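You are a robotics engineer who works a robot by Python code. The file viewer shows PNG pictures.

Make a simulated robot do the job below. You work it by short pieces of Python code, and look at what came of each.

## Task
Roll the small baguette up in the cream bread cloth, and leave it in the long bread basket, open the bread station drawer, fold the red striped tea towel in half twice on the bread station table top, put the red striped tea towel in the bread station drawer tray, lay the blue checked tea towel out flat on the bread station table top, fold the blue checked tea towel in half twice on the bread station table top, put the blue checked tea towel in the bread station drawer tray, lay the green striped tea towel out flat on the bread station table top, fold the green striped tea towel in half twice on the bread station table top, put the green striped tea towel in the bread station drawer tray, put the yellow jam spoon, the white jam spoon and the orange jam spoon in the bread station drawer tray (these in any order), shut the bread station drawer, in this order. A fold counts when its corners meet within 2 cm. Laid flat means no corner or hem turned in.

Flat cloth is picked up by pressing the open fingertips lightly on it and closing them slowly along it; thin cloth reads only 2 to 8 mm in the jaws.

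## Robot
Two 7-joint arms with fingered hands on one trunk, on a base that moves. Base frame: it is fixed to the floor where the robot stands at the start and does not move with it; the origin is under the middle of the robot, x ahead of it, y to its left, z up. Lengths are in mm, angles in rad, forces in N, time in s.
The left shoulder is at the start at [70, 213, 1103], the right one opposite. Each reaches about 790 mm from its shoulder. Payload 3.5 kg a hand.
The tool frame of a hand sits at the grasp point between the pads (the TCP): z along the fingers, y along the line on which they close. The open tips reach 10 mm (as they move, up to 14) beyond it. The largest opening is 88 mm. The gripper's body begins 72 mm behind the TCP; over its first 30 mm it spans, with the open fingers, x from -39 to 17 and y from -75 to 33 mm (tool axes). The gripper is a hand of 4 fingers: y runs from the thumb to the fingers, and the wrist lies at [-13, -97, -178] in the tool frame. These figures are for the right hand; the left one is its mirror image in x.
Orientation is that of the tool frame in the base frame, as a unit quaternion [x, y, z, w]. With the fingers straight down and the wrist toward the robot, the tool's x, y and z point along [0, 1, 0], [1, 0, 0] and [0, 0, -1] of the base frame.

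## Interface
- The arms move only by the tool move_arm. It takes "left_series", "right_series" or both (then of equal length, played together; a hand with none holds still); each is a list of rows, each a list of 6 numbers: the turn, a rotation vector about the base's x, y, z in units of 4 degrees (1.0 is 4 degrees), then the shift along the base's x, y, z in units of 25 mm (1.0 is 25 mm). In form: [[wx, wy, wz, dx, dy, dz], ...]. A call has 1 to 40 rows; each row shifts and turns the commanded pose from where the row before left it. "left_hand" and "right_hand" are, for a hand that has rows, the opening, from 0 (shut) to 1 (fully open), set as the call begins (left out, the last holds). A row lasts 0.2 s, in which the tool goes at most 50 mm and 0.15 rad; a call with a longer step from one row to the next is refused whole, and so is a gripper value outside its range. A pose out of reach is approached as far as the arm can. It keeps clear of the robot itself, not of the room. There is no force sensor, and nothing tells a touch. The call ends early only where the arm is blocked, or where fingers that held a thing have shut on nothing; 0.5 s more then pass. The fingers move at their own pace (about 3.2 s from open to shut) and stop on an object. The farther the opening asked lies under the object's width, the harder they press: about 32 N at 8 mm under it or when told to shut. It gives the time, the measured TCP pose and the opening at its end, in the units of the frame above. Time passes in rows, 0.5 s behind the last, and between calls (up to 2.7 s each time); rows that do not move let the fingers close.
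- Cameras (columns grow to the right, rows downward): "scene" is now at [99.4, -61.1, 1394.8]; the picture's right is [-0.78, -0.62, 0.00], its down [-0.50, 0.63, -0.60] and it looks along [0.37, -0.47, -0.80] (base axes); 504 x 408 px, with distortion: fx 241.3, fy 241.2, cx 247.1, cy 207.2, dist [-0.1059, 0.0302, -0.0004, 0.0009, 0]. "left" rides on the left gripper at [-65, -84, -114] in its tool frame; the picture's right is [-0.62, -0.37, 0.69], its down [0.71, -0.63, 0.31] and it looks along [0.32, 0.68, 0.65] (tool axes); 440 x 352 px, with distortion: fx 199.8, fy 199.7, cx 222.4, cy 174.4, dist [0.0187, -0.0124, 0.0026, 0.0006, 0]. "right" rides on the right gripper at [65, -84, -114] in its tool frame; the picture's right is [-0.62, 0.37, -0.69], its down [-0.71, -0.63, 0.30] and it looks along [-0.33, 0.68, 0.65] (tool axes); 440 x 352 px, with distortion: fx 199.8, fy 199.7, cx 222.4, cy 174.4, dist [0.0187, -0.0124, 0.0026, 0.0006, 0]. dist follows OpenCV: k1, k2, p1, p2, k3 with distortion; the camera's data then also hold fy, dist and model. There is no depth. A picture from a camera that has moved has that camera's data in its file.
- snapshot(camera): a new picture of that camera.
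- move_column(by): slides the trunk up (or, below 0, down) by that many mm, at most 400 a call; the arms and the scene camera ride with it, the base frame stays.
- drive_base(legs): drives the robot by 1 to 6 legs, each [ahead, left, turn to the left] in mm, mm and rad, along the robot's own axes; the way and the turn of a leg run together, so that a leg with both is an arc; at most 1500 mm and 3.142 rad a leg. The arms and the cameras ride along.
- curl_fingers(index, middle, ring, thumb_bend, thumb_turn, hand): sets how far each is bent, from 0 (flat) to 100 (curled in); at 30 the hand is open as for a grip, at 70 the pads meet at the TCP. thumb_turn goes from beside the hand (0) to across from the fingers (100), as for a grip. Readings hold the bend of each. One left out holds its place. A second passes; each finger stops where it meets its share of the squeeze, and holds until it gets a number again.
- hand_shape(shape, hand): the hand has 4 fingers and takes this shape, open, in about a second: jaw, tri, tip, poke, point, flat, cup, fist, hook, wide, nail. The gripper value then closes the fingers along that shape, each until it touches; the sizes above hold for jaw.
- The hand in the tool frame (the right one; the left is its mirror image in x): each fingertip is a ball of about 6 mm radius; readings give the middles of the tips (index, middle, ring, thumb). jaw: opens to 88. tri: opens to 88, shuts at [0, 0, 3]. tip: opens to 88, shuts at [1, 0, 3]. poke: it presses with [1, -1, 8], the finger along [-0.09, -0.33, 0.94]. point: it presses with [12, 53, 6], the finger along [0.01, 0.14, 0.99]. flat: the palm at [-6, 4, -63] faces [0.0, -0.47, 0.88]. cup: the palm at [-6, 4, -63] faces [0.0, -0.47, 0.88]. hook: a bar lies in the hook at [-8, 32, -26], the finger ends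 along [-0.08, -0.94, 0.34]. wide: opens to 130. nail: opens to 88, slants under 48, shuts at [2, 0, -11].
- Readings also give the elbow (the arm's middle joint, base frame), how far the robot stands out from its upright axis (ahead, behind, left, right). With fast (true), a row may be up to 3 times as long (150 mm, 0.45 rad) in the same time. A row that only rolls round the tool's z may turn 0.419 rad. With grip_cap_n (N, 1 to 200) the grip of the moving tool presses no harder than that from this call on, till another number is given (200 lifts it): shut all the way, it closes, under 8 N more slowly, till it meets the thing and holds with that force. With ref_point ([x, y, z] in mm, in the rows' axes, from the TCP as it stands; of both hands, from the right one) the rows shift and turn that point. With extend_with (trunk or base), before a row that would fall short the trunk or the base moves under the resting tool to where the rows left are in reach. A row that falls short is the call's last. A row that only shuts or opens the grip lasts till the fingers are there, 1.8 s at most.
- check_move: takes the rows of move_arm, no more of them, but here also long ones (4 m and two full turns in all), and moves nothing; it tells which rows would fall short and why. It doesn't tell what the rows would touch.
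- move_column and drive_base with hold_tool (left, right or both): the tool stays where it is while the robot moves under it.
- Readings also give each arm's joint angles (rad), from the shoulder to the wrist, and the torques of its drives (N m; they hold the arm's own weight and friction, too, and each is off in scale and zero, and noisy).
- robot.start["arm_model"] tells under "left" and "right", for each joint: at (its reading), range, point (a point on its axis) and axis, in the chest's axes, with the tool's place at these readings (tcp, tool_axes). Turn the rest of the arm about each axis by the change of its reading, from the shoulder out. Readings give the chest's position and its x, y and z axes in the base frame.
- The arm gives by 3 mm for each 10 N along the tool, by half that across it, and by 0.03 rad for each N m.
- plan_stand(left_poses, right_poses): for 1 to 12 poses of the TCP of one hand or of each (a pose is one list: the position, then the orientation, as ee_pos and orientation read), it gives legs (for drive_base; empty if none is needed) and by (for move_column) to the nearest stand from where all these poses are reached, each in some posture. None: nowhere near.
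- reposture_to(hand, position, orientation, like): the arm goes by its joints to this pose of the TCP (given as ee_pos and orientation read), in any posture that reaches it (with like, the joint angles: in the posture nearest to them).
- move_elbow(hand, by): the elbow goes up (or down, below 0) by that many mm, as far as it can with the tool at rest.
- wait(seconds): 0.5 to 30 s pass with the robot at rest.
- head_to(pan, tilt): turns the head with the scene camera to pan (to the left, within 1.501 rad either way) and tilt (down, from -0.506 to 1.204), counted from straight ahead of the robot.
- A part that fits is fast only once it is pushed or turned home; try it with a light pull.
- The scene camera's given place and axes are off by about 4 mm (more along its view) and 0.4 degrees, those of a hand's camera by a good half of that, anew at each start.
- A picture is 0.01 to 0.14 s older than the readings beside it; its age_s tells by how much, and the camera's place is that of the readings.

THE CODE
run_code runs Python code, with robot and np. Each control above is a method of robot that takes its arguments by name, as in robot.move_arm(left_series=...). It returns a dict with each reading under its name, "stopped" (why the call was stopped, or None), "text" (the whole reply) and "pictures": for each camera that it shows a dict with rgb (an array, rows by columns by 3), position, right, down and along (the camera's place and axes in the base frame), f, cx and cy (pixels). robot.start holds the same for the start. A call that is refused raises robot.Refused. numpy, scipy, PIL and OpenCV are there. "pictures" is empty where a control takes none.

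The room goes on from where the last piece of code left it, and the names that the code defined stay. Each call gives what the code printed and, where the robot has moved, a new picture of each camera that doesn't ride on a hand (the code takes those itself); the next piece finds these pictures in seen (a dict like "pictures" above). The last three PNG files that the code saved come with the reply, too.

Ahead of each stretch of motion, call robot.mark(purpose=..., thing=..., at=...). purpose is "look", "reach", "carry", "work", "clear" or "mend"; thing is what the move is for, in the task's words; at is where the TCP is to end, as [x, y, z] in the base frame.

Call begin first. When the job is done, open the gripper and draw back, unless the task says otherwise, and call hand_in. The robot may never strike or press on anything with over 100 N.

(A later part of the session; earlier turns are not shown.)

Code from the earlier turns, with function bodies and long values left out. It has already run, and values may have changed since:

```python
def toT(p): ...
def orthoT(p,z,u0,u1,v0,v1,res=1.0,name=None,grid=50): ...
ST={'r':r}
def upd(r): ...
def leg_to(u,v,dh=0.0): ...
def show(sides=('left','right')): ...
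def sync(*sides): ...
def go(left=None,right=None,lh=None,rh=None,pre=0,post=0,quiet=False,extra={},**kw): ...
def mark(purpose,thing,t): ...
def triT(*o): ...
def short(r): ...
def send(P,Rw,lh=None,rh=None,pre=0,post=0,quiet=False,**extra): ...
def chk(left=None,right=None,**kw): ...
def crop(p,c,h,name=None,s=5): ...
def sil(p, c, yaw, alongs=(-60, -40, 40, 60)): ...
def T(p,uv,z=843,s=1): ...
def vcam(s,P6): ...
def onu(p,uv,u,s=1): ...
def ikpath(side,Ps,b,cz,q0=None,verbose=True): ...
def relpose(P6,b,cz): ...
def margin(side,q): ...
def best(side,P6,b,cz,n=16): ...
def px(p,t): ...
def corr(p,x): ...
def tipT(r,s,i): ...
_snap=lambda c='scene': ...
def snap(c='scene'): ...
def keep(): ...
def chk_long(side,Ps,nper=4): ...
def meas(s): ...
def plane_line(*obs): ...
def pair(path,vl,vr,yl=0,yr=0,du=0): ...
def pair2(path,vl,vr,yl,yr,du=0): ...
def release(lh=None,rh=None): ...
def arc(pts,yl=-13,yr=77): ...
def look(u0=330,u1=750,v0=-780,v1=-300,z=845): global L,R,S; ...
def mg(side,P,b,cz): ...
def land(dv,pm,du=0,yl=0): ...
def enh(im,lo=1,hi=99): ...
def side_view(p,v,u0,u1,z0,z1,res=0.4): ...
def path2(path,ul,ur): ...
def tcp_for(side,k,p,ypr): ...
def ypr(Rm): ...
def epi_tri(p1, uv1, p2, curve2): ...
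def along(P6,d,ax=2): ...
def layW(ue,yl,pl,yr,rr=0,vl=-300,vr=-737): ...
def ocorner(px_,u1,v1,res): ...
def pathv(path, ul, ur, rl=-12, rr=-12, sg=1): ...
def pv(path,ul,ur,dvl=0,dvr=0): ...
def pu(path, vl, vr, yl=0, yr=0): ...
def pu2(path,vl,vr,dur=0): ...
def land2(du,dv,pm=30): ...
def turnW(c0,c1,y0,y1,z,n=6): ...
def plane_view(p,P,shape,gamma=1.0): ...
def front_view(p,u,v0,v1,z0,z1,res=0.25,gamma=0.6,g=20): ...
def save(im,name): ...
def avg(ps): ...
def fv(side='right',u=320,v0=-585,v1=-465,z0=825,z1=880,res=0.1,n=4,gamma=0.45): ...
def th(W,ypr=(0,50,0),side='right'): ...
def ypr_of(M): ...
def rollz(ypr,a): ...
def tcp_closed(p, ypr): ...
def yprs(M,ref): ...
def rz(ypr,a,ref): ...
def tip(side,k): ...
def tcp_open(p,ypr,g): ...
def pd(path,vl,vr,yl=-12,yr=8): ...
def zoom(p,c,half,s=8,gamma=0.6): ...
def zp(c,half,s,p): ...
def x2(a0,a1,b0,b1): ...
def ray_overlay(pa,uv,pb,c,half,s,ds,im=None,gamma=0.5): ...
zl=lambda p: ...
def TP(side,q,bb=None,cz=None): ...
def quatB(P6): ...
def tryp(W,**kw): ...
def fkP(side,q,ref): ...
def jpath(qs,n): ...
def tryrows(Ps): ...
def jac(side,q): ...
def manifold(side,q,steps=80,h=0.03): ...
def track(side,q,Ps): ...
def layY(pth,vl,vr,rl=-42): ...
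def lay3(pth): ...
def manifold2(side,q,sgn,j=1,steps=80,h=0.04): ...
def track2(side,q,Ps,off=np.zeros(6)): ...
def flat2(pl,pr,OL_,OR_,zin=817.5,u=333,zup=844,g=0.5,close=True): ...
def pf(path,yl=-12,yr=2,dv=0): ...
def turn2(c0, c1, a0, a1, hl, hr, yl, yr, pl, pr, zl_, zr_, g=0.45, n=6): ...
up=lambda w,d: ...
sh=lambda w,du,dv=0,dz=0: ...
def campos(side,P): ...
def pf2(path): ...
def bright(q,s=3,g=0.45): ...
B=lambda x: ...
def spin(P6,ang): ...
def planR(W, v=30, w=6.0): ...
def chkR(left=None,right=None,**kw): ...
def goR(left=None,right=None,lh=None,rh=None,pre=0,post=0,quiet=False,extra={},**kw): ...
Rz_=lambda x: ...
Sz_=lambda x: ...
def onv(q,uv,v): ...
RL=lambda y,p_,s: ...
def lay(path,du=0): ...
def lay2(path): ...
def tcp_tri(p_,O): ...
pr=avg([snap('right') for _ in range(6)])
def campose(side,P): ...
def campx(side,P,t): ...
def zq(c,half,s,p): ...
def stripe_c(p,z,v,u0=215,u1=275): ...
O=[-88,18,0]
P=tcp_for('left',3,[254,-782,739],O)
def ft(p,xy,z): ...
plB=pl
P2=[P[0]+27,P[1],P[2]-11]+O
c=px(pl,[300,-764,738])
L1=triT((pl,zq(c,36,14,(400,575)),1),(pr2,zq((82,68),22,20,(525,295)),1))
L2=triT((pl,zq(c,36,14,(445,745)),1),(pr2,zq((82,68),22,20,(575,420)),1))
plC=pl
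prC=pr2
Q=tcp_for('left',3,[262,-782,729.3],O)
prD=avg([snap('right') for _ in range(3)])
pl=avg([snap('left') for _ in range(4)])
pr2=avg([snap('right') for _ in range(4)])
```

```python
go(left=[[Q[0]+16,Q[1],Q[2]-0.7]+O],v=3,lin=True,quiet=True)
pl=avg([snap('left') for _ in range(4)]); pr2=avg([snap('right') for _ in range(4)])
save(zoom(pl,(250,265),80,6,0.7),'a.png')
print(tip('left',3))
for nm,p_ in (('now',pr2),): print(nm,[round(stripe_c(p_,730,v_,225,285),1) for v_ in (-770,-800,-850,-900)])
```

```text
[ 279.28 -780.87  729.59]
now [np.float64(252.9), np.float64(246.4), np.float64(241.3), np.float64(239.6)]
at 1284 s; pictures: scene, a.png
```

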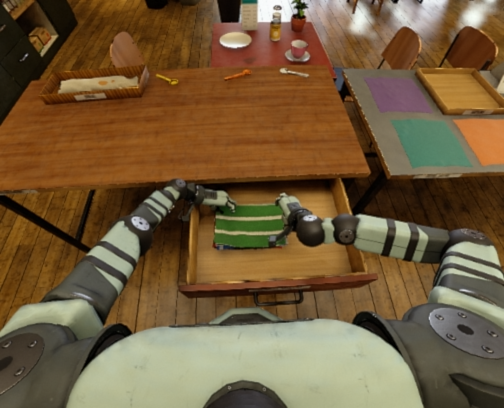

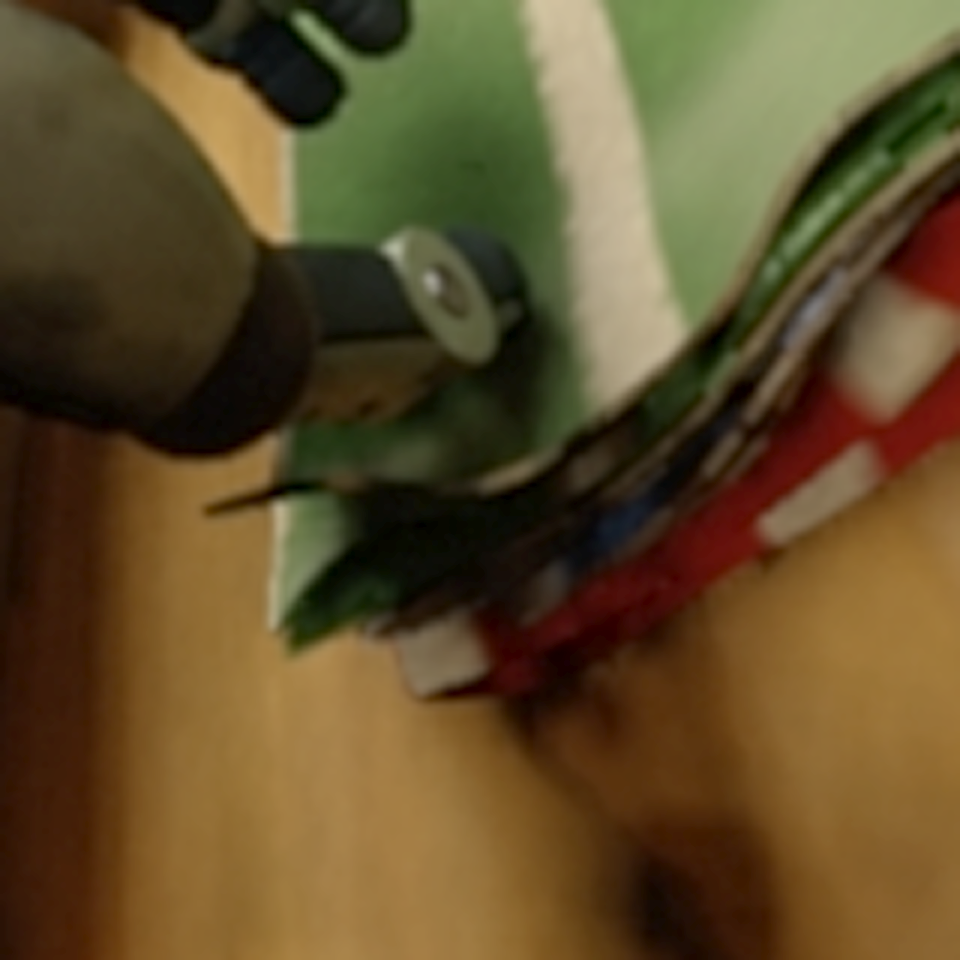

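```python
mark('clear','green striped tea towel',[282,-786,795])
go(left=[[Q[0]+17,Q[1],Q[2]+14]+O,[282,-786,795]+O],v=18)
pl=avg([snap('left') for _ in range(6)]); pr2=avg([snap('right') for _ in range(6)])
c=px(pl,[310,-764,732]); print(c)
save(zoom(pl,c,25,20,0.5),'a.png')
save(zoom(pr2,(88,68),22,20,0.7),'b.png')
save(bright(pl,2,0.7),'c.png')
```

```text
t 1286.9 stopped None base [-257.63 -850.54   -0.  ] chest z 1223.1
  left [ 283.  -784.5  795.7] ypr [-88.   17.9  -0.2] gap 25.4 bend [57.0, 58.0, 95.0, 59.0, 100.0] elbow [  86. -571. 1126.] q [ 1.32  0.27  0.54  0.79 -0.62 -0.73 -1.49]
   err left [ 1.   1.5  0.7  0.  -0.1 -0.2]
[271.8  279.24]
at 1287 s; pictures: scene, a.png, b.png, c.png
```

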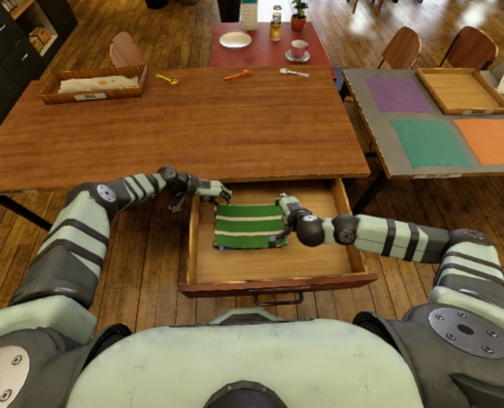

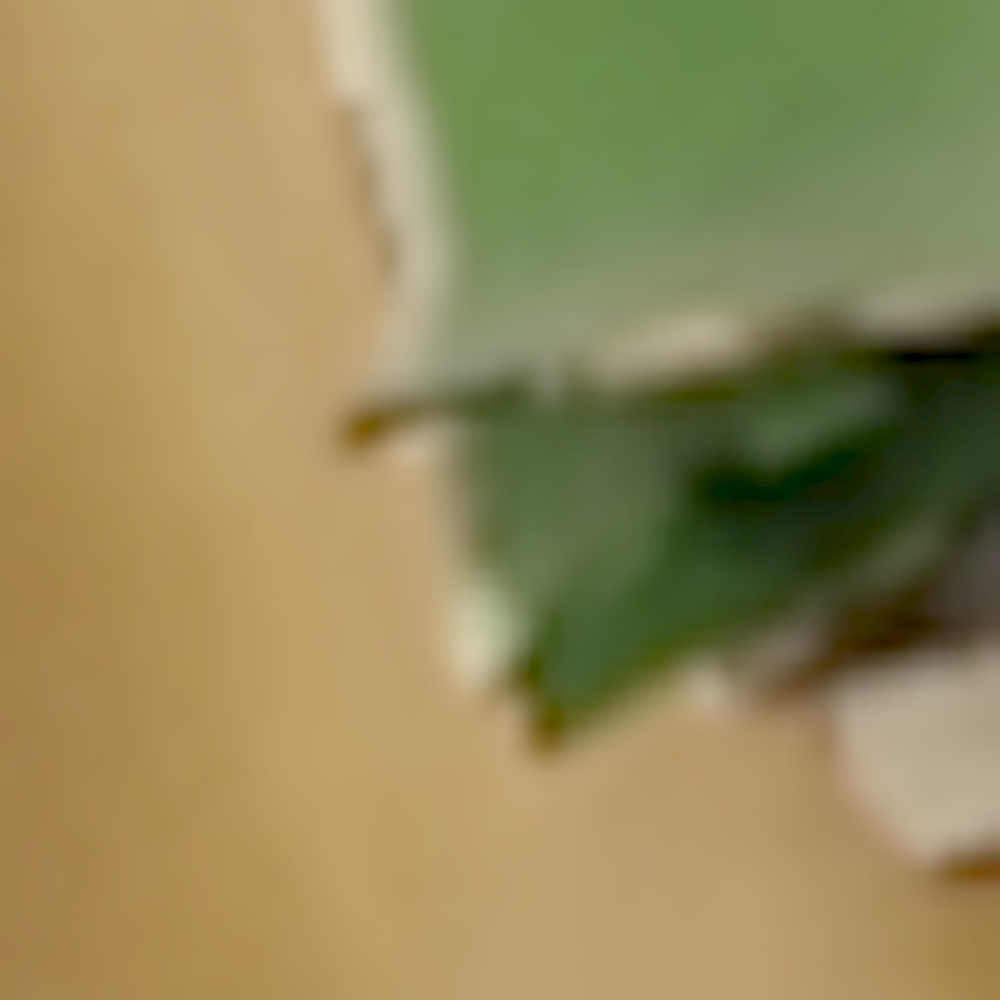

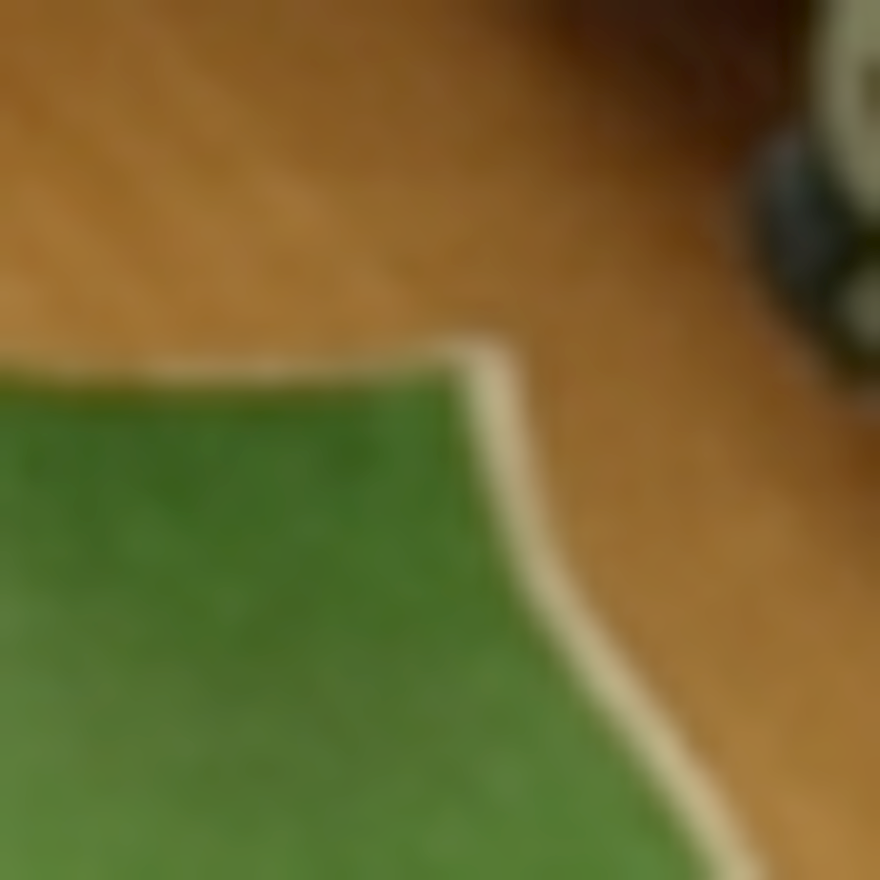

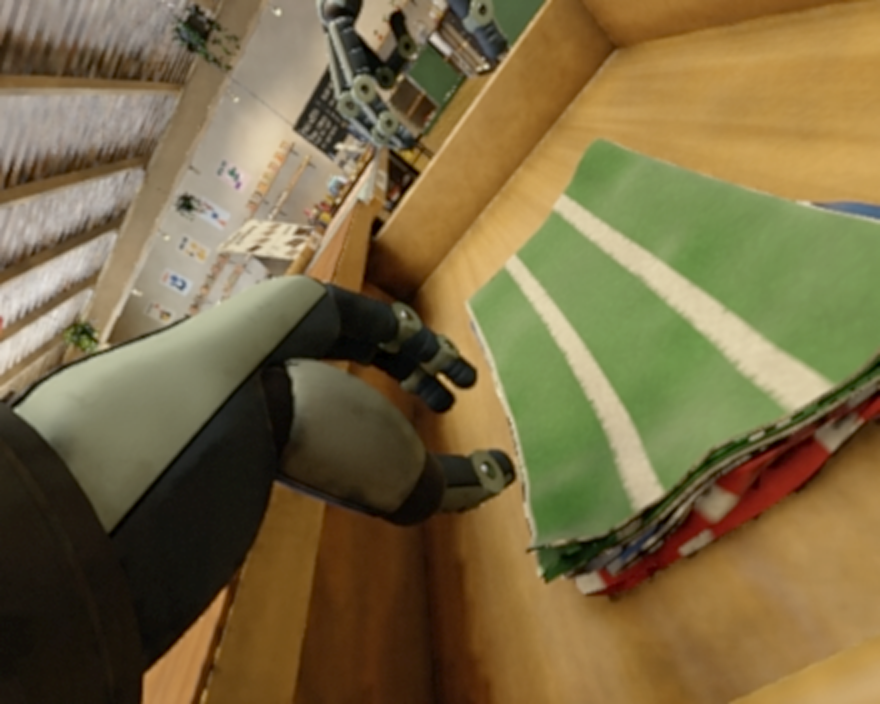

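```python
L1=triT((pl,zq(c,25,20,(345,435)),1),(pr2,zq((88,68),22,20,(510,340)),1)); print(L1)
for z in (734,730,726,722): 
    a=[T(pl,zq(c,25,20,xy),z) for xy in ((475,690),(545,750),(715,690))]
    print(z,a,[np.linalg.norm(x-L1[0]).round(1) for x in a], [(np.array(px(pr2,x))-[66,46]+0.5).round(1)*20 for x in a[:2]])
# L2 / L3 against the earlier side view (plC), assuming they did not move
cC=px(plC,[300,-764,738])
print(triT((pl,zq(c,25,20,(545,750)),1),(plB,zq((250,265),80,6,(242,683)),1)))
print('red',triT((pl,zq(c,25,20,(935,870)),1),(plB,zq((250,265),80,6,(370,725)),1)))
```

```text
(array([ 311.2, -765.9,  739.5]), [1.1, 1.1])
734 [array([ 313.8, -758. ,  734. ]), array([ 311.4, -754.4,  734. ]), array([ 302.9, -752.6,  734. ])] [np.float64(10.0), np.float64(12.7), np.float64(16.6)] [array([444., 288.]), array([374., 238.])]
730 [array([ 316.6, -760.4,  730. ]), array([ 314.1, -756.7,  730. ]), array([ 305.3, -754.8,  730. ])] [np.float64(12.2), np.float64(13.5), np.float64(15.8)] [array([482., 360.]), array([410., 312.])]
726 [array([ 319.3, -762.7,  726. ]), array([ 316.8, -759. ,  726. ]), array([ 307.8, -757.1,  726. ])] [np.float64(16.1), np.float64(16.2), np.float64(16.5)] [array([518., 430.]), array([448., 382.])]
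722 [array([ 322.1, -765.1,  722. ]), array([ 319.5, -761.2,  722. ]), array([ 310.2, -759.3,  722. ])] [np.float64(20.6), np.float64(19.9), np.float64(18.7)] [array([554., 498.]), array([482., 450.])]
(array([ 316.6, -759.2,  726.2]), [0.3, 0.3])
red (array([ 306.3, -752. ,  716.7]), [0.5, 0.5])
at 1287 s; pictures: none, as the robot has not moved
```

```python
G=dict(white=[947,-1130,847,-21,0,0],orange=[942,-870,847,27,0,0],yellow=[940,-533,847,-38,0,0],d1=[200,-1150,712,-90,0,0],d2=[200,-1050,712,-90,0,0],d3=[200,-1100,712,-60,0,0])
for b in ([300,-535,0],[340,-535,0],[340,-535,0.25],[380,-535,0]):
    for cz in (1100,1160,1223):
        print(b,cz,{k:mg('right',P_,b,cz) for k,P_ in G.items()},'L yellow',mg('left',G['yellow'],b,cz))
```

```text
[300, -535, 0] 1100 {'white': -1, 'orange': 1.08, 'yellow': 0.16, 'd1': 0.67, 'd2': 0.36, 'd3': 0.26} L yellow 0.6
[300, -535, 0] 1160 {'white': -1, 'orange': 1.02, 'yellow': 0.19, 'd1': 0.78, 'd2': 0.53, 'd3': 0.46} L yellow 0.55
[300, -535, 0] 1223 {'white': -1, 'orange': 0.85, 'yellow': 0.12, 'd1': 0.91, 'd2': 0.73, 'd3': 0.53} L yellow 0.51
[340, -535, 0] 1100 {'white': 0.67, 'orange': 0.92, 'yellow': 0.18, 'd1': 0.53, 'd2': 0.43, 'd3': 0.14} L yellow 0.66
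[340, -535, 0] 1160 {'white': 0.49, 'orange': 1.03, 'yellow': 0.3, 'd1': 0.64, 'd2': 0.45, 'd3': 0.4} L yellow 0.7
[340, -535, 0] 1223 {'white': -1, 'orange': 1.14, 'yellow': 0.15, 'd1': 0.93, 'd2': 0.7, 'd3': 0.56} L yellow 0.59
[340, -535, 0.25] 1100 {'white': 0.81, 'orange': 0.75, 'yellow': 0.09, 'd1': 0.64, 'd2': 0.37, 'd3': 0.16} L yellow 0.25
[340, -535, 0.25] 1160 {'white': 0.79, 'orange': 0.95, 'yellow': 0.26, 'd1': 0.82, 'd2': 0.53, 'd3': 0.43} L yellow 0.22
[340, -535, 0.25] 1223 {'white': 0.54, 'orange': 1.13, 'yellow': 0.3, 'd1': 0.92, 'd2': 0.79, 'd3': 0.6} L yellow 0.13
[380, -535, 0] 1100 {'white': 0.95, 'orange': 0.81, 'yellow': 0.05, 'd1': 0.59, 'd2': 0.39, 'd3': 0.33} L yellow 0.73
[380, -535, 0] 1160 {'white': 0.88, 'orange': 1.01, 'yellow': 0.19, 'd1': 0.7, 'd2': 0.51, 'd3': 0.32} L yellow 0.75
[380, -535, 0] 1223 {'white': 0.67, 'orange': 1.13, 'yellow': 0.35, 'd1': 0.89, 'd2': 0.57, 'd3': 0.53} L yellow 0.74
at 1287 s; pictures: none, as the robot has not moved
```

```python
print(ST['r']['text'][:2500])
print({k:v for k,v in robot.start.items() if k in ('chest_position','chest','left_shoulder')}, [k for k in robot.start])
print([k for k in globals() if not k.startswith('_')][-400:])
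```

```text
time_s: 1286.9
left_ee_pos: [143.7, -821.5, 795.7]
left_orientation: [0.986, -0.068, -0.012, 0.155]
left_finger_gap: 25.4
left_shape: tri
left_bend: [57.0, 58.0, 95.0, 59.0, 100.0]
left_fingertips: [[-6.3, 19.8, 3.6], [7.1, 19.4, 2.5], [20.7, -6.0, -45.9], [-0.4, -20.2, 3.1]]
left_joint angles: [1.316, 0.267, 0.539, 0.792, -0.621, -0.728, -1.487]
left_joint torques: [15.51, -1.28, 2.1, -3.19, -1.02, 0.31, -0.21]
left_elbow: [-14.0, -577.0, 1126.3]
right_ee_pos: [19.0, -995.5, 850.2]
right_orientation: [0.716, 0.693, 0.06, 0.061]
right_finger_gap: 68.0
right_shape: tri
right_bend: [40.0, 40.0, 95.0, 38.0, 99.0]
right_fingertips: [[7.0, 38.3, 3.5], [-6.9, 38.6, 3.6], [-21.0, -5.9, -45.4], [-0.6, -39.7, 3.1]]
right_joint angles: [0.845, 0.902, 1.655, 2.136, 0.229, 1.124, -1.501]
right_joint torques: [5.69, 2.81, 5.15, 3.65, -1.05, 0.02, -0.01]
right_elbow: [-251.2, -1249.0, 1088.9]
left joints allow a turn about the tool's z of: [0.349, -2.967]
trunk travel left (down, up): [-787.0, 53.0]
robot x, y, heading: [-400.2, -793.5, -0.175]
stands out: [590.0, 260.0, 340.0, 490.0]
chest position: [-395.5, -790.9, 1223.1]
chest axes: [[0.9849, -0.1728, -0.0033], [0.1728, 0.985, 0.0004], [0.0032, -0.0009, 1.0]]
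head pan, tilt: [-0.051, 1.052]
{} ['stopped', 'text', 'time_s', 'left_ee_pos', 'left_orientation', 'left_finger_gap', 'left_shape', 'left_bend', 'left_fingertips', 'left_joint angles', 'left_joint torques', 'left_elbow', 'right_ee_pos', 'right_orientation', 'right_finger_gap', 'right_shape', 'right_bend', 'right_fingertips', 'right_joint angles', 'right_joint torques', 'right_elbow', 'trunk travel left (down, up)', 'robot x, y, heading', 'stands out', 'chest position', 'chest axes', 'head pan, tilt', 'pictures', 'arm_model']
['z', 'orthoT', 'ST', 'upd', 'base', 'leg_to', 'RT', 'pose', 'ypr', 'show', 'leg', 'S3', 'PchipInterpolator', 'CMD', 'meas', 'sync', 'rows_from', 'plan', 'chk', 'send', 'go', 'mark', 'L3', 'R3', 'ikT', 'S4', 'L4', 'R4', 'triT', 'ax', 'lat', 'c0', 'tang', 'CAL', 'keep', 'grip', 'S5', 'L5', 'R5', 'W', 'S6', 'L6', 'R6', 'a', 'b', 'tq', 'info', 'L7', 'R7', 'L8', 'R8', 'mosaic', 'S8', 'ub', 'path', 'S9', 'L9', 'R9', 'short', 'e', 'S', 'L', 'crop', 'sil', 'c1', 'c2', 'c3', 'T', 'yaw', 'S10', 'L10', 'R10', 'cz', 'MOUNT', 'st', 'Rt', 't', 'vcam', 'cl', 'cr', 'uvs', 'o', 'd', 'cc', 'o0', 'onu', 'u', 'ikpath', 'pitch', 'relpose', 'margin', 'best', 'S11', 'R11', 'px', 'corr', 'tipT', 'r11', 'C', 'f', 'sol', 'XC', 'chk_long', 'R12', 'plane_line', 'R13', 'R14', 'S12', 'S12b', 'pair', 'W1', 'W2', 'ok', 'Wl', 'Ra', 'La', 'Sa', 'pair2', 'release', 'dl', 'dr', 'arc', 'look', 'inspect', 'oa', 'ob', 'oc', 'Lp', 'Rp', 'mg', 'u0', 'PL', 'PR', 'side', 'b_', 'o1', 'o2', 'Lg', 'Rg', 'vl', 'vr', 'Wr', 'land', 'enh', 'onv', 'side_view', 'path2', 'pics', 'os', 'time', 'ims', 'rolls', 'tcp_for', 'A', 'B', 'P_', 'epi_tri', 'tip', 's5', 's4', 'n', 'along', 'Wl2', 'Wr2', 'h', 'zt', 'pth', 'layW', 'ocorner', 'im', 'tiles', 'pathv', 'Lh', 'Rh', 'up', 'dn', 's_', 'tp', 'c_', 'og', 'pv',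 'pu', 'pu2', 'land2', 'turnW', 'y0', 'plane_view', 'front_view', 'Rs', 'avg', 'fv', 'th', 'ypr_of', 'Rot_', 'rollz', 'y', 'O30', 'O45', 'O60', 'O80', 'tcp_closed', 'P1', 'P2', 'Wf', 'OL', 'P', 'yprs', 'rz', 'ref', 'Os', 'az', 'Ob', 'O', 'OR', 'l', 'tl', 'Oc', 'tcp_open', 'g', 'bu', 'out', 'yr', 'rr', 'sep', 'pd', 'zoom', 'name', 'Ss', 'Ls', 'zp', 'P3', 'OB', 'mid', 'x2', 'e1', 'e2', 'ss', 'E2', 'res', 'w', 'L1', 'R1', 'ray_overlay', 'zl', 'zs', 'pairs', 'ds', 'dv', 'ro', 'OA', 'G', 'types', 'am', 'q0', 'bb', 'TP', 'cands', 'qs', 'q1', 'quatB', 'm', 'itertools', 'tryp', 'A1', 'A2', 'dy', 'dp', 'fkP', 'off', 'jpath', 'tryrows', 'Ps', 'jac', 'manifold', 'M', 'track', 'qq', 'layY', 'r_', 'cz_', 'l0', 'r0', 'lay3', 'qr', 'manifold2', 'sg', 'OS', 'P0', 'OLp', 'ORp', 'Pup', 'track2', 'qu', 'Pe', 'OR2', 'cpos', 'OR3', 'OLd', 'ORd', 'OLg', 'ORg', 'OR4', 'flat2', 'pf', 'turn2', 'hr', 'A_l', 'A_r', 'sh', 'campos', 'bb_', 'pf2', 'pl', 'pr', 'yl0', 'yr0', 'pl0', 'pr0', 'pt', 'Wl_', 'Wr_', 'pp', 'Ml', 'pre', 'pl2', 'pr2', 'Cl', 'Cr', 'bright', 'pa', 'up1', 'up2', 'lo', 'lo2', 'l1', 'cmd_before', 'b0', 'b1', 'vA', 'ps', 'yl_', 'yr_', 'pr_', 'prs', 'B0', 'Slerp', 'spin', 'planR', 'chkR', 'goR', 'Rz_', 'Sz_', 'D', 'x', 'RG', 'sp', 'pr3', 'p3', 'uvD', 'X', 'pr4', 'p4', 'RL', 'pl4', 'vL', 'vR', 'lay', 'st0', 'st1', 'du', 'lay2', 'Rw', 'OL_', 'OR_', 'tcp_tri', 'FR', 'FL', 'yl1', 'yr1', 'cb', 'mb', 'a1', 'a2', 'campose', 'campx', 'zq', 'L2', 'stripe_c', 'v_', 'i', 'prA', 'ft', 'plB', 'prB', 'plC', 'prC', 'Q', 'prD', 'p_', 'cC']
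at 1287 s; pictures: none, as the robot has not moved
```

```python
print(robot.start['chest position'], toT(robot.start['pictures']['scene']['position']))
for k,v_ in list(globals().items()):
    if isinstance(v_,dict) and 'rgb' in v_ and 'position' in v_ and v_['rgb'].shape[1]==504: print(k,toT(v_['position']).round(), toT(v_['along']).round(2))
print('now',toT(seen['scene']['position']).round() if 'scene' in seen else None)
ps=avg([snap('scene') for _ in range(4)]); print(toT(ps['position']))
save(orthoT(ps,848,820,1060,-1260,-400,0.8,None,50),'a.png')
```

```text
[2.3, -2.1, 1102.9] [ 108.43  -43.08 1394.8 ]
p [-141. -853. 1503.] [ 0.49 -0.03 -0.87]
S0 [ 108.  -43. 1395.] [ 0.45 -0.4  -0.8 ]
S1 [ 236. -544. 1501.] [ 0.49  0.   -0.87]
S2 [  85. -980. 1533.] [ 0.78 -0.12 -0.61]
S3 [ 221. -293. 1477.] [ 0.36 -0.   -0.93]
S4 [ 221. -293. 1545.] [ 0.36 -0.   -0.93]
S5 [ 223. -291. 1545.] [ 0.36 -0.   -0.93]
S6 [ 222. -291. 1546.] [ 0.36 -0.   -0.93]
S8 [ 221. -291. 1544.] [ 0.36 -0.   -0.93]
S9 [ 276. -290. 1430.] [ 0.36  0.   -0.93]
S [-153. -861. 1494.] [ 0.35  0.   -0.94]
S10 [ 278. -290. 1499.] [ 0.36 -0.   -0.93]
S11 [  18. -548. 1430.] [ 0.36  0.   -0.93]
S12 [  15. -551. 1426.] [ 0.35  0.   -0.94]
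S12b [  10. -549. 1533.] [ 0.36 -0.   -0.93]
Sa [-153. -861. 1494.] [ 0.35  0.   -0.94]
Ss [  85. -980. 1533.] [ 0.78 -0.12 -0.61]
ps [-141. -853. 1504.] [ 0.49 -0.03 -0.87]
p3 [ -21. -540. 1537.] [ 0.82 -0.   -0.57]
p4 [-141. -853. 1503.] [ 0.49 -0.03 -0.87]
now [-136. -851. 1506.]
[-140.81 -852.25 1502.88]
at 1287 s; pictures: a.png
```

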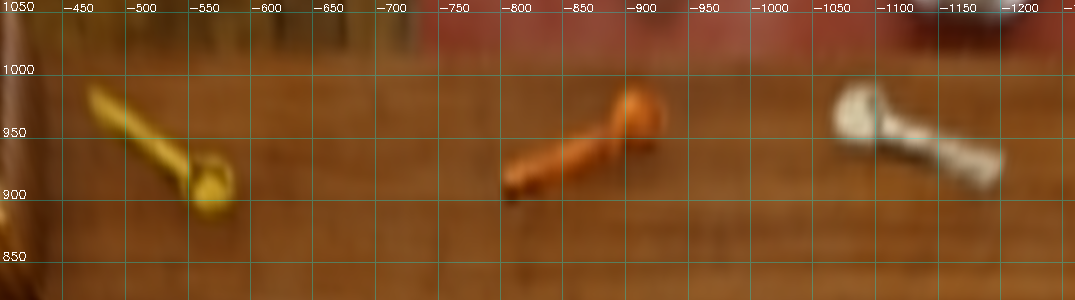

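```python
allp={}
def walk(nm,o,d=0):
    if isinstance(o,dict):
        if 'rgb' in o and 'position' in o: allp[nm]=o; return
        if d<2:
            for k,x in list(o.items()): walk(nm+'.'+str(k),x,d+1)
    elif isinstance(o,(list,tuple)) and d<2 and len(o)<60:
        for i,x in enumerate(o): walk(nm+'[%d]'%i,x,d+1)
for k,v_ in list(globals().items()):
    if k not in ('allp',) and not k.startswith('_'): walk(k,v_)
for k,p_ in allp.items():
    a=toT(p_['along'])
    if p_['rgb'].shape[1]==440 and a[0]<0.3: print(k,toT(p_['position']).round(),a.round(2))
print(len(allp))
print(T(ps,(250,309),300),T(ps,(250,309),200),T(ps,(250,309),900), T(ps,(250,322),1200))
```

```text
L4 [ 607.   32. 1066.] [ 0.25 -0.71 -0.65]
R10 [ 678. -501.  985.] [ 0.04  0.76 -0.65]
pics.L4 [ 607.   32. 1066.] [ 0.25 -0.71 -0.65]
pics.R10 [ 678. -501.  985.] [ 0.04  0.76 -0.65]
pics.Ra [ 459. -748.  995.] [ 0.16  0.74 -0.65]
133
[ -16.1 -870.9  300. ] [  -5.7 -872.5  200. ] [ -78.3 -861.6  900. ] [-123.8 -856.1 1200. ]
at 1287 s; pictures: none, as the robot has not moved
```

```python
Wl=[[250,-740,900,-65,18,0],[150,-590,1040,-20,20,0]]
Wr=[[200,-1040,930,0,8,0],[210,-1200,1040,-15,5,0]]
ok=chk(left=Wl,right=Wr)
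if ok:
    mark('clear','green striped tea towel',Wr[-1])
    go(left=Wl,right=Wr,rh=0.4)
```

```text
11 rows: left hand would fall short: row 11 (row 11: joint 4 at its end (1 is at the shoulder); short by 9.0 mm and 0.035 rad; the last pose is in reach with the trunk moved by 50.0 mm; with extend_with the robot looks for a place from which the rows are in reach)
at 1287 s; pictures: scene
```

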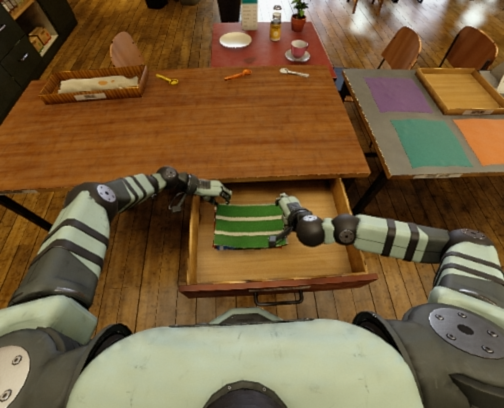

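```python
Wl=[[255,-740,900,-65,18,0],[180,-570,1030,-20,20,0]]
ok=chk(left=Wl,right=Wr)
if ok:
    mark('clear','green striped tea towel',Wr[-1])
    go(left=Wl,right=Wr,rh=0.4)
    ps=avg([snap('scene') for _ in range(4)])
    save(zoom(ps,px(ps,[230,-880,735]),50,10,0.7),'a.png')
```

```text
11 rows: every row is in reach
t 1290.2 stopped None base [-257.63 -850.54   -0.  ] chest z 1223.1
  left [ 181.  -568.8 1030.8] ypr [-20.1  19.9  -0.1] gap 25.4 bend [57.0, 58.0, 95.0, 59.0, 100.0] elbow [-103. -411. 1400.] q [ 2.83  0.81 -0.45  2.4  -0.43  0.34 -1.31]
  right [  210.9 -1199.1  1039.6] ypr [-14.9   5.2  -0.1] gap 35.5 bend [54.0, 54.0, 95.0, 54.0, 100.0] elbow [  -95. -1340.  1244.] q [ 1.8   1.34  1.53  2.18  1.33  0.5  -0.55]
   err left [ 1.   1.2  0.8 -0.1 -0.1 -0.1]
   err right [ 0.9  0.9 -0.4  0.1  0.2 -0.1]
at 1290 s; pictures: scene, a.png
```

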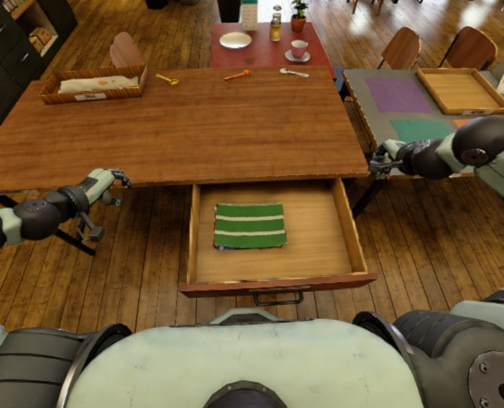

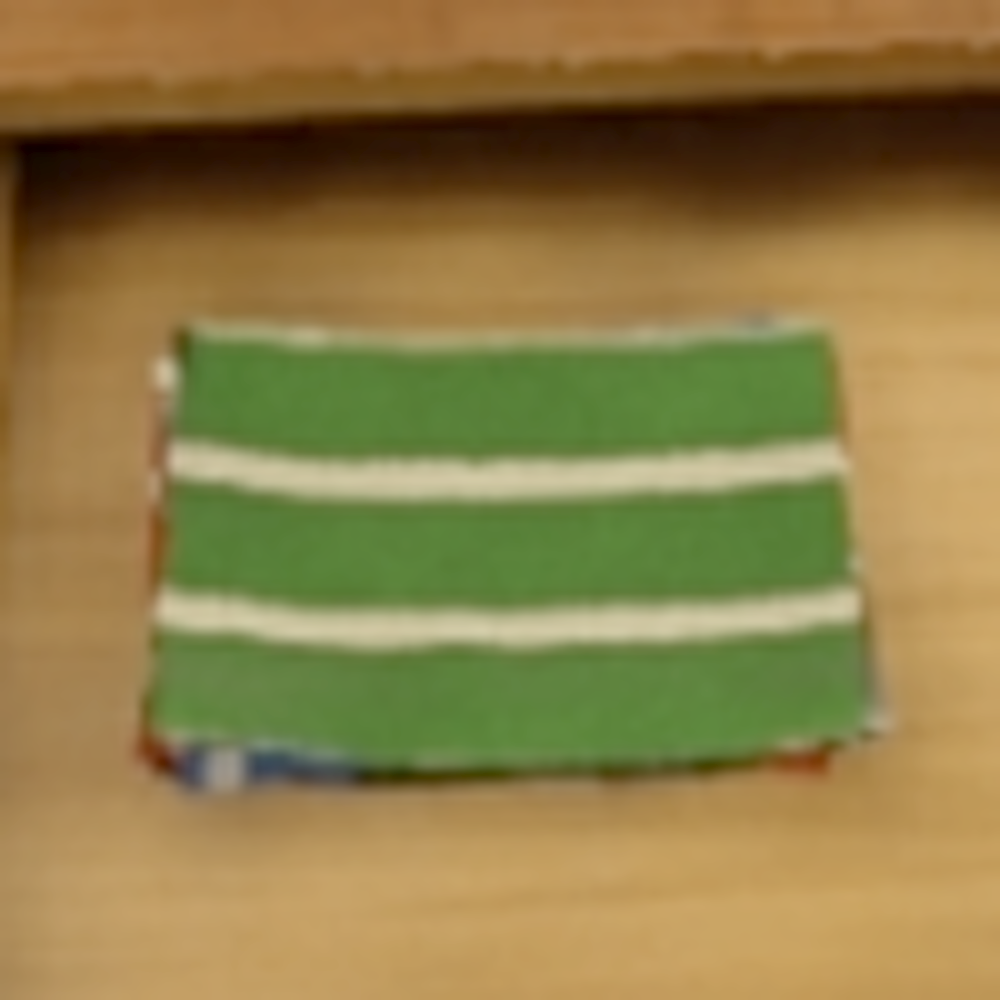

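```python
mark('reach','white jam spoon',[813,-885,1040])
l1=leg_to(-30,-533)
r=upd(robot.drive_base(legs=[l1,[300,0,0]])); sync(); show(); print(r['stopped'])
```

```text
t 1295.0 stopped None base [ 269.64 -527.56    0.  ] chest z 1223.1
  left [ 708.6 -246.6 1030. ] ypr [-19.8  19.9  -0.2] gap 25.4 bend [57.0, 58.0, 95.0, 59.0, 100.0] elbow [ 423.  -91. 1400.] q [ 2.83  0.81 -0.45  2.39 -0.43  0.34 -1.31]
  right [ 740.5 -877.  1038.3] ypr [-14.6   4.9  -0. ] gap 35.5 bend [54.0, 54.0, 95.0, 54.0, 100.0] elbow [  436. -1019.  1244.] q [ 1.8   1.34  1.53  2.18  1.34  0.5  -0.55]
None
at 1295 s; pictures: scene
```

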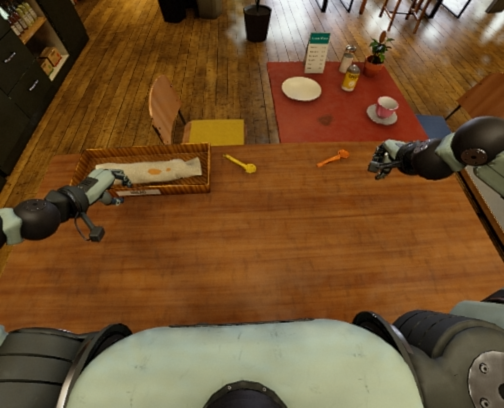

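```python
r=upd(robot.drive_base(legs=[leg_to(348,-532)])); sync(); print(r['stopped'], r['time_s'])
r=upd(robot.move_column(by=-55)); sync(); print(r['stopped'])
r=upd(robot.head_to(pan=-0.85,tilt=0.95)); sync(); show()
ps=avg([snap('scene') for _ in range(4)]); pr=avg([snap('right') for _ in range(4)])
save(bright(ps,2,0.8),'a.png'); save(bright(pr,2,0.7),'b.png')
```

```text
None 1296.8
None
t 1299.6 stopped None base [ 348.68 -533.14    0.  ] chest z 1168.3
  left [ 787.1 -251.8  975.6] ypr [-20.   19.9  -0.1] gap 25.4 bend [57.0, 58.0, 95.0, 59.0, 100.0] elbow [ 503.  -96. 1345.] q [ 2.83  0.81 -0.45  2.39 -0.44  0.34 -1.31]
  right [ 818.  -882.6  983.8] ypr [-14.7   5.   -0.1] gap 35.5 bend [54.0, 54.0, 95.0, 54.0, 100.0] elbow [  513. -1024.  1189.] q [ 1.8   1.34  1.53  2.18  1.33  0.5  -0.55]
at 1300 s; pictures: scene, a.png, b.png
```

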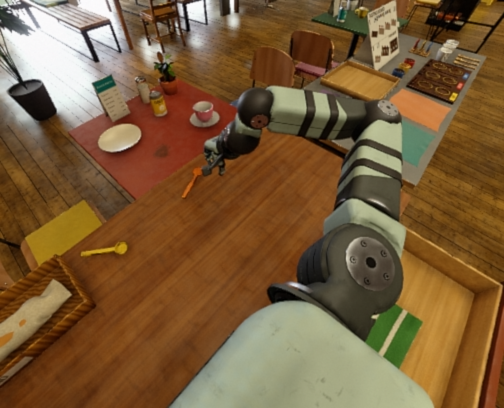

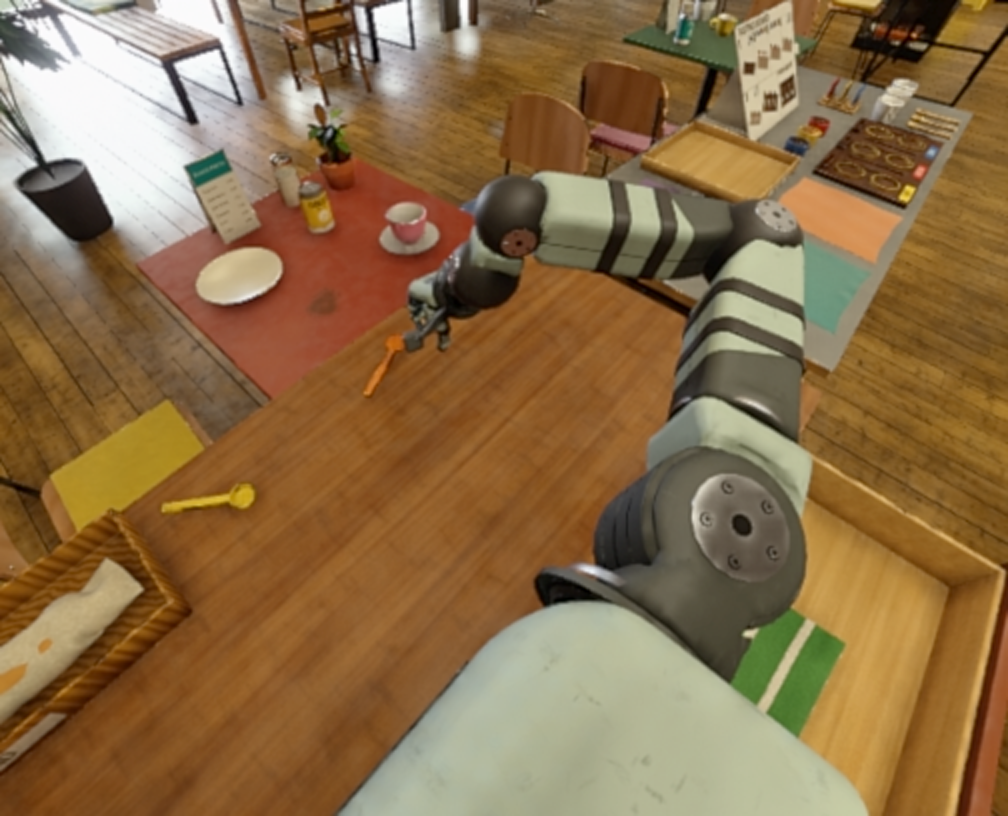

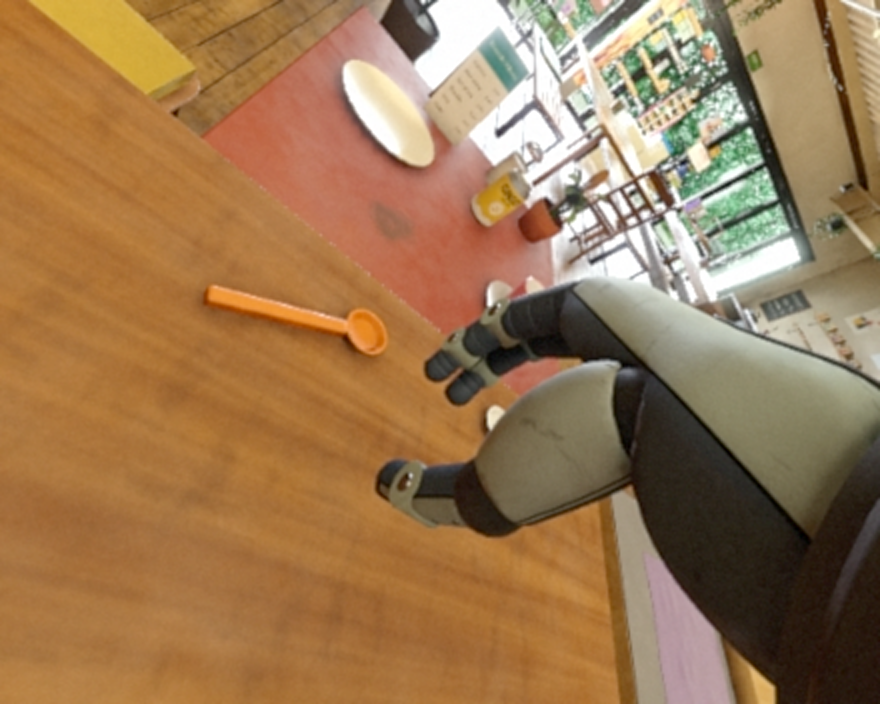

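```python
pr=avg([snap('right') for _ in range(8)]); ps=avg([snap('scene') for _ in range(8)])
save(zoom(pr,(148,160),52,10,0.9),'a.png')
save(zoom(ps,(192,183),25,20,0.9),'b.png')
save(zoom(ps,(104,249),28,18,0.9),'c.png')
print(toT(pr['position']),toT(ps['position']))
```

```text
[ 744.28 -796.27 1089.3 ] [ 446.77 -583.84 1455.07]
at 1300 s; pictures: a.png, b.png, c.png
```

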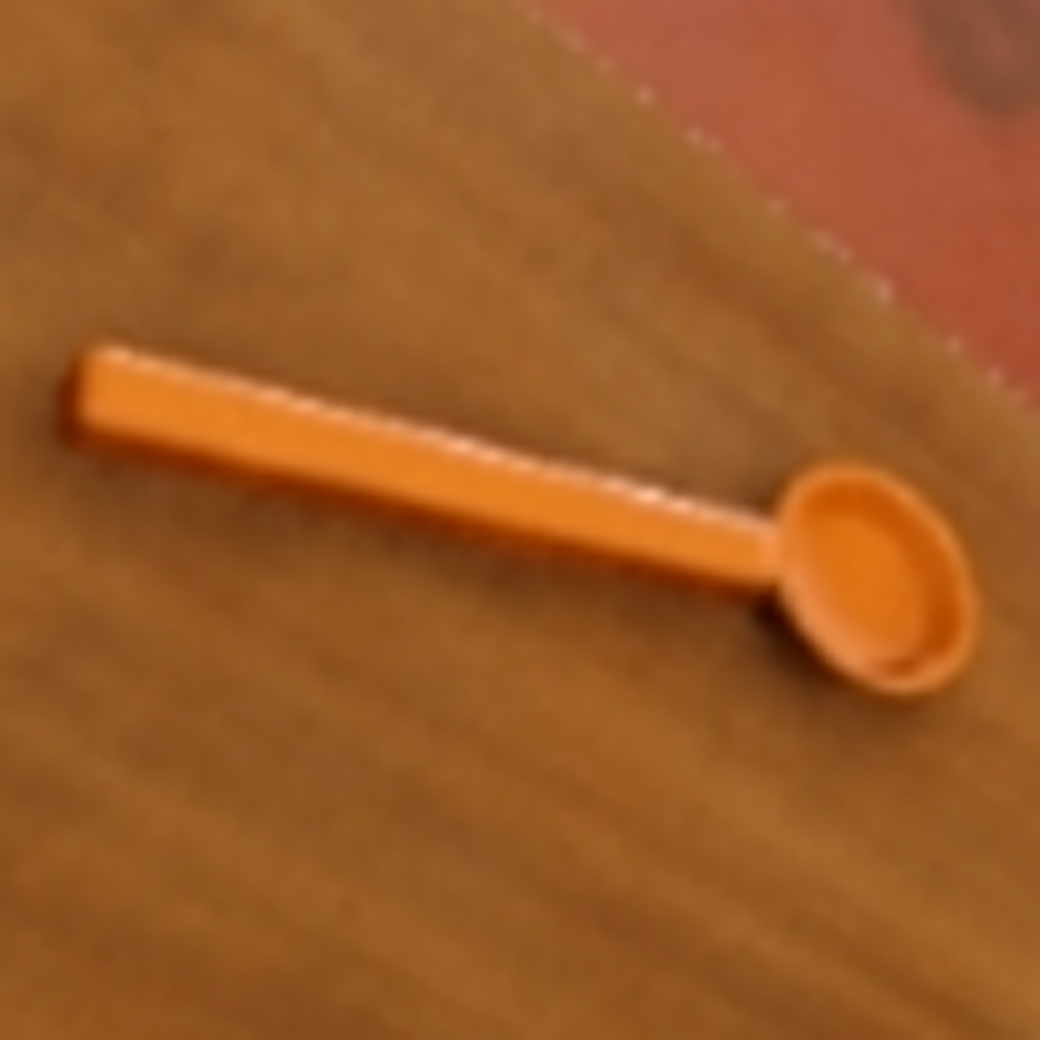

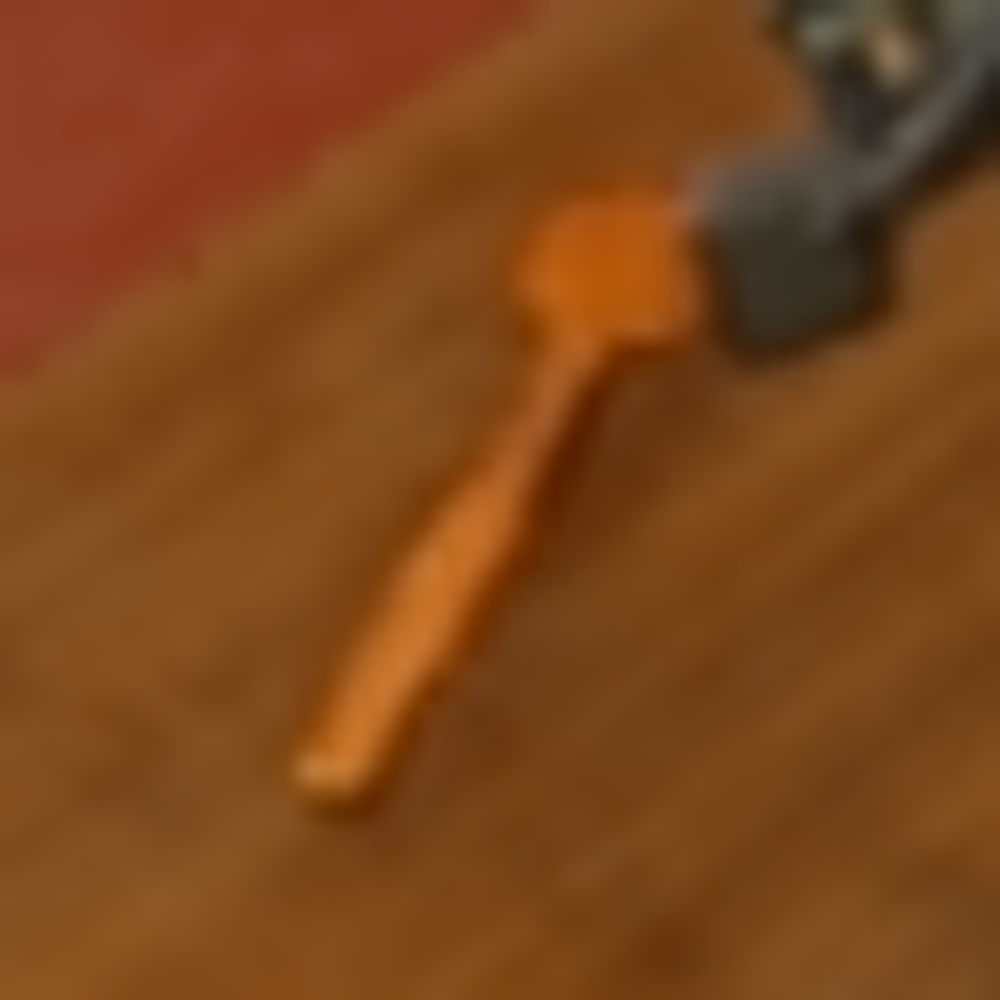

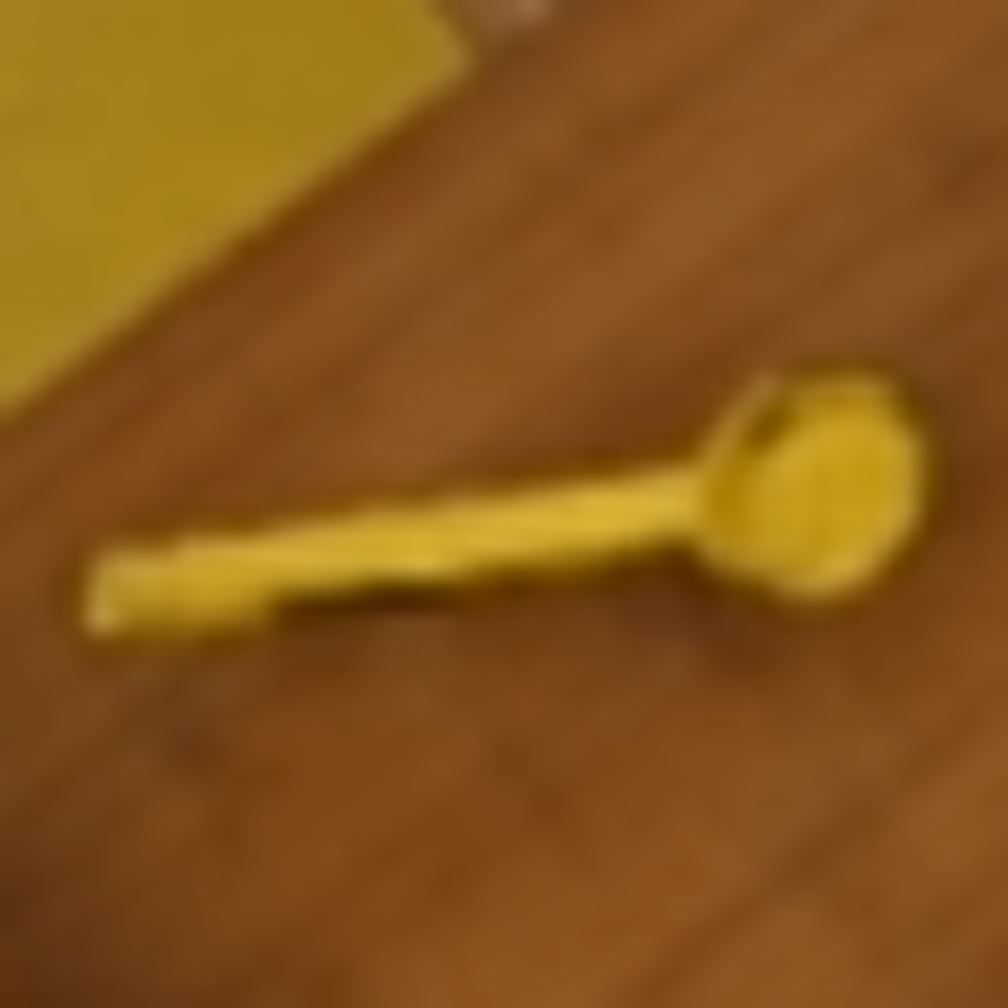

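```python
f=lambda xy,z: T(pr,zq((148,160),52,10,xy),z)
for z in (843,849,855):
    print(z,'end far/near',f((103,345),z),f((80,425),z),'neck',f((778,520),z),f((765,585),z),'bowl',f((875,578),z), 'side bottom', f((70,447),z))
print(triT((pr,zq((148,160),52,10,(90,385)),1),(ps,zq((192,183),25,20,(330,785)),1)))
print(triT((pr,zq((148,160),52,10,(875,578)),1),(ps,zq((192,183),25,20,(612,265)),1)))
g=lambda xy,z: T(ps,zq((104,249),28,18,xy),z)
print('yellow',g((90,595),849),g((700,505),851),g((815,485),853))
```

```text
843 end far/near [ 918.2 -802.   843. ] [ 906.2 -805.4  843. ] neck [ 961.1 -894.8  843. ] [ 948.1 -896.9  843. ] bowl [ 963.3 -914.8  843. ] side bottom [ 902.7 -805.9  843. ]
849 end far/near [ 914.  -801.9  849. ] [ 902.2 -805.1  849. ] neck [ 955.9 -892.4  849. ] [ 943.2 -894.5  849. ] bowl [ 958.  -911.9  849. ] side bottom [ 898.8 -805.7  849. ]
855 end far/near [ 909.8 -801.7  855. ] [ 898.3 -804.9  855. ] neck [ 950.6 -890.   855. ] [ 938.2 -892.   855. ] bowl [ 952.6 -909.   855. ] side bottom [ 894.9 -805.5  855. ]
(array([ 913. , -803.3,  843.8]), [1.2, 1.2])
(array([1032.8, -952.4,  765.3]), [0.3, 0.3])
yellow [ 978.5 -472.6  849. ] [ 915.7 -550.1  851. ] [ 903.2 -564.9  853. ]
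at 1300 s; pictures: none, as the robot has not moved
```

```python
mark('reach','orange jam spoon',[940,-872.5,845])
r=upd(robot.hand_shape(shape='nail',hand='right')); print(r['right_fingertips'],r['right_finger_gap'])
W=[[900,-875,935,10,2,0],[940,-872.5,880,25,0,0]]
if chk(right=W):
    go(right=W,rh=0.3,v=22,post=2)
    print(ST['r']['right_fingertips'])
    pr1=pr; pr=avg([snap('right') for _ in range(6)])
    save(bright(pr,2,0.8),'a.png')
```

```text
[[0.5, 46.8, 3.2], [-6.9, -2.8, -36.9], [-21.0, -5.9, -45.4], [-0.3, -48.9, 1.9]] 80.8
7 rows: every row is in reach
t 1303.3 stopped None base [ 348.58 -533.15    0.  ] chest z 1168.4
  right [ 939.4 -872.4  880.2] ypr [25.1 -0.1  0.1] gap 27.1 bend [68.0, 93.0, 95.0, 50.0, 100.0] elbow [ 598. -981. 1163.] q [ 1.57  1.02  1.35  1.36  0.71 -0.09 -1.62]
   err right [-0.6  0.1  0.2  0.1 -0.1  0.1]
[[2.5, 19.9, -11.0], [-8.4, -3.6, -38.4], [-21.0, -5.9, -45.4], [0.9, -19.8, -11.2]]
at 1303 s; pictures: scene, a.png
```

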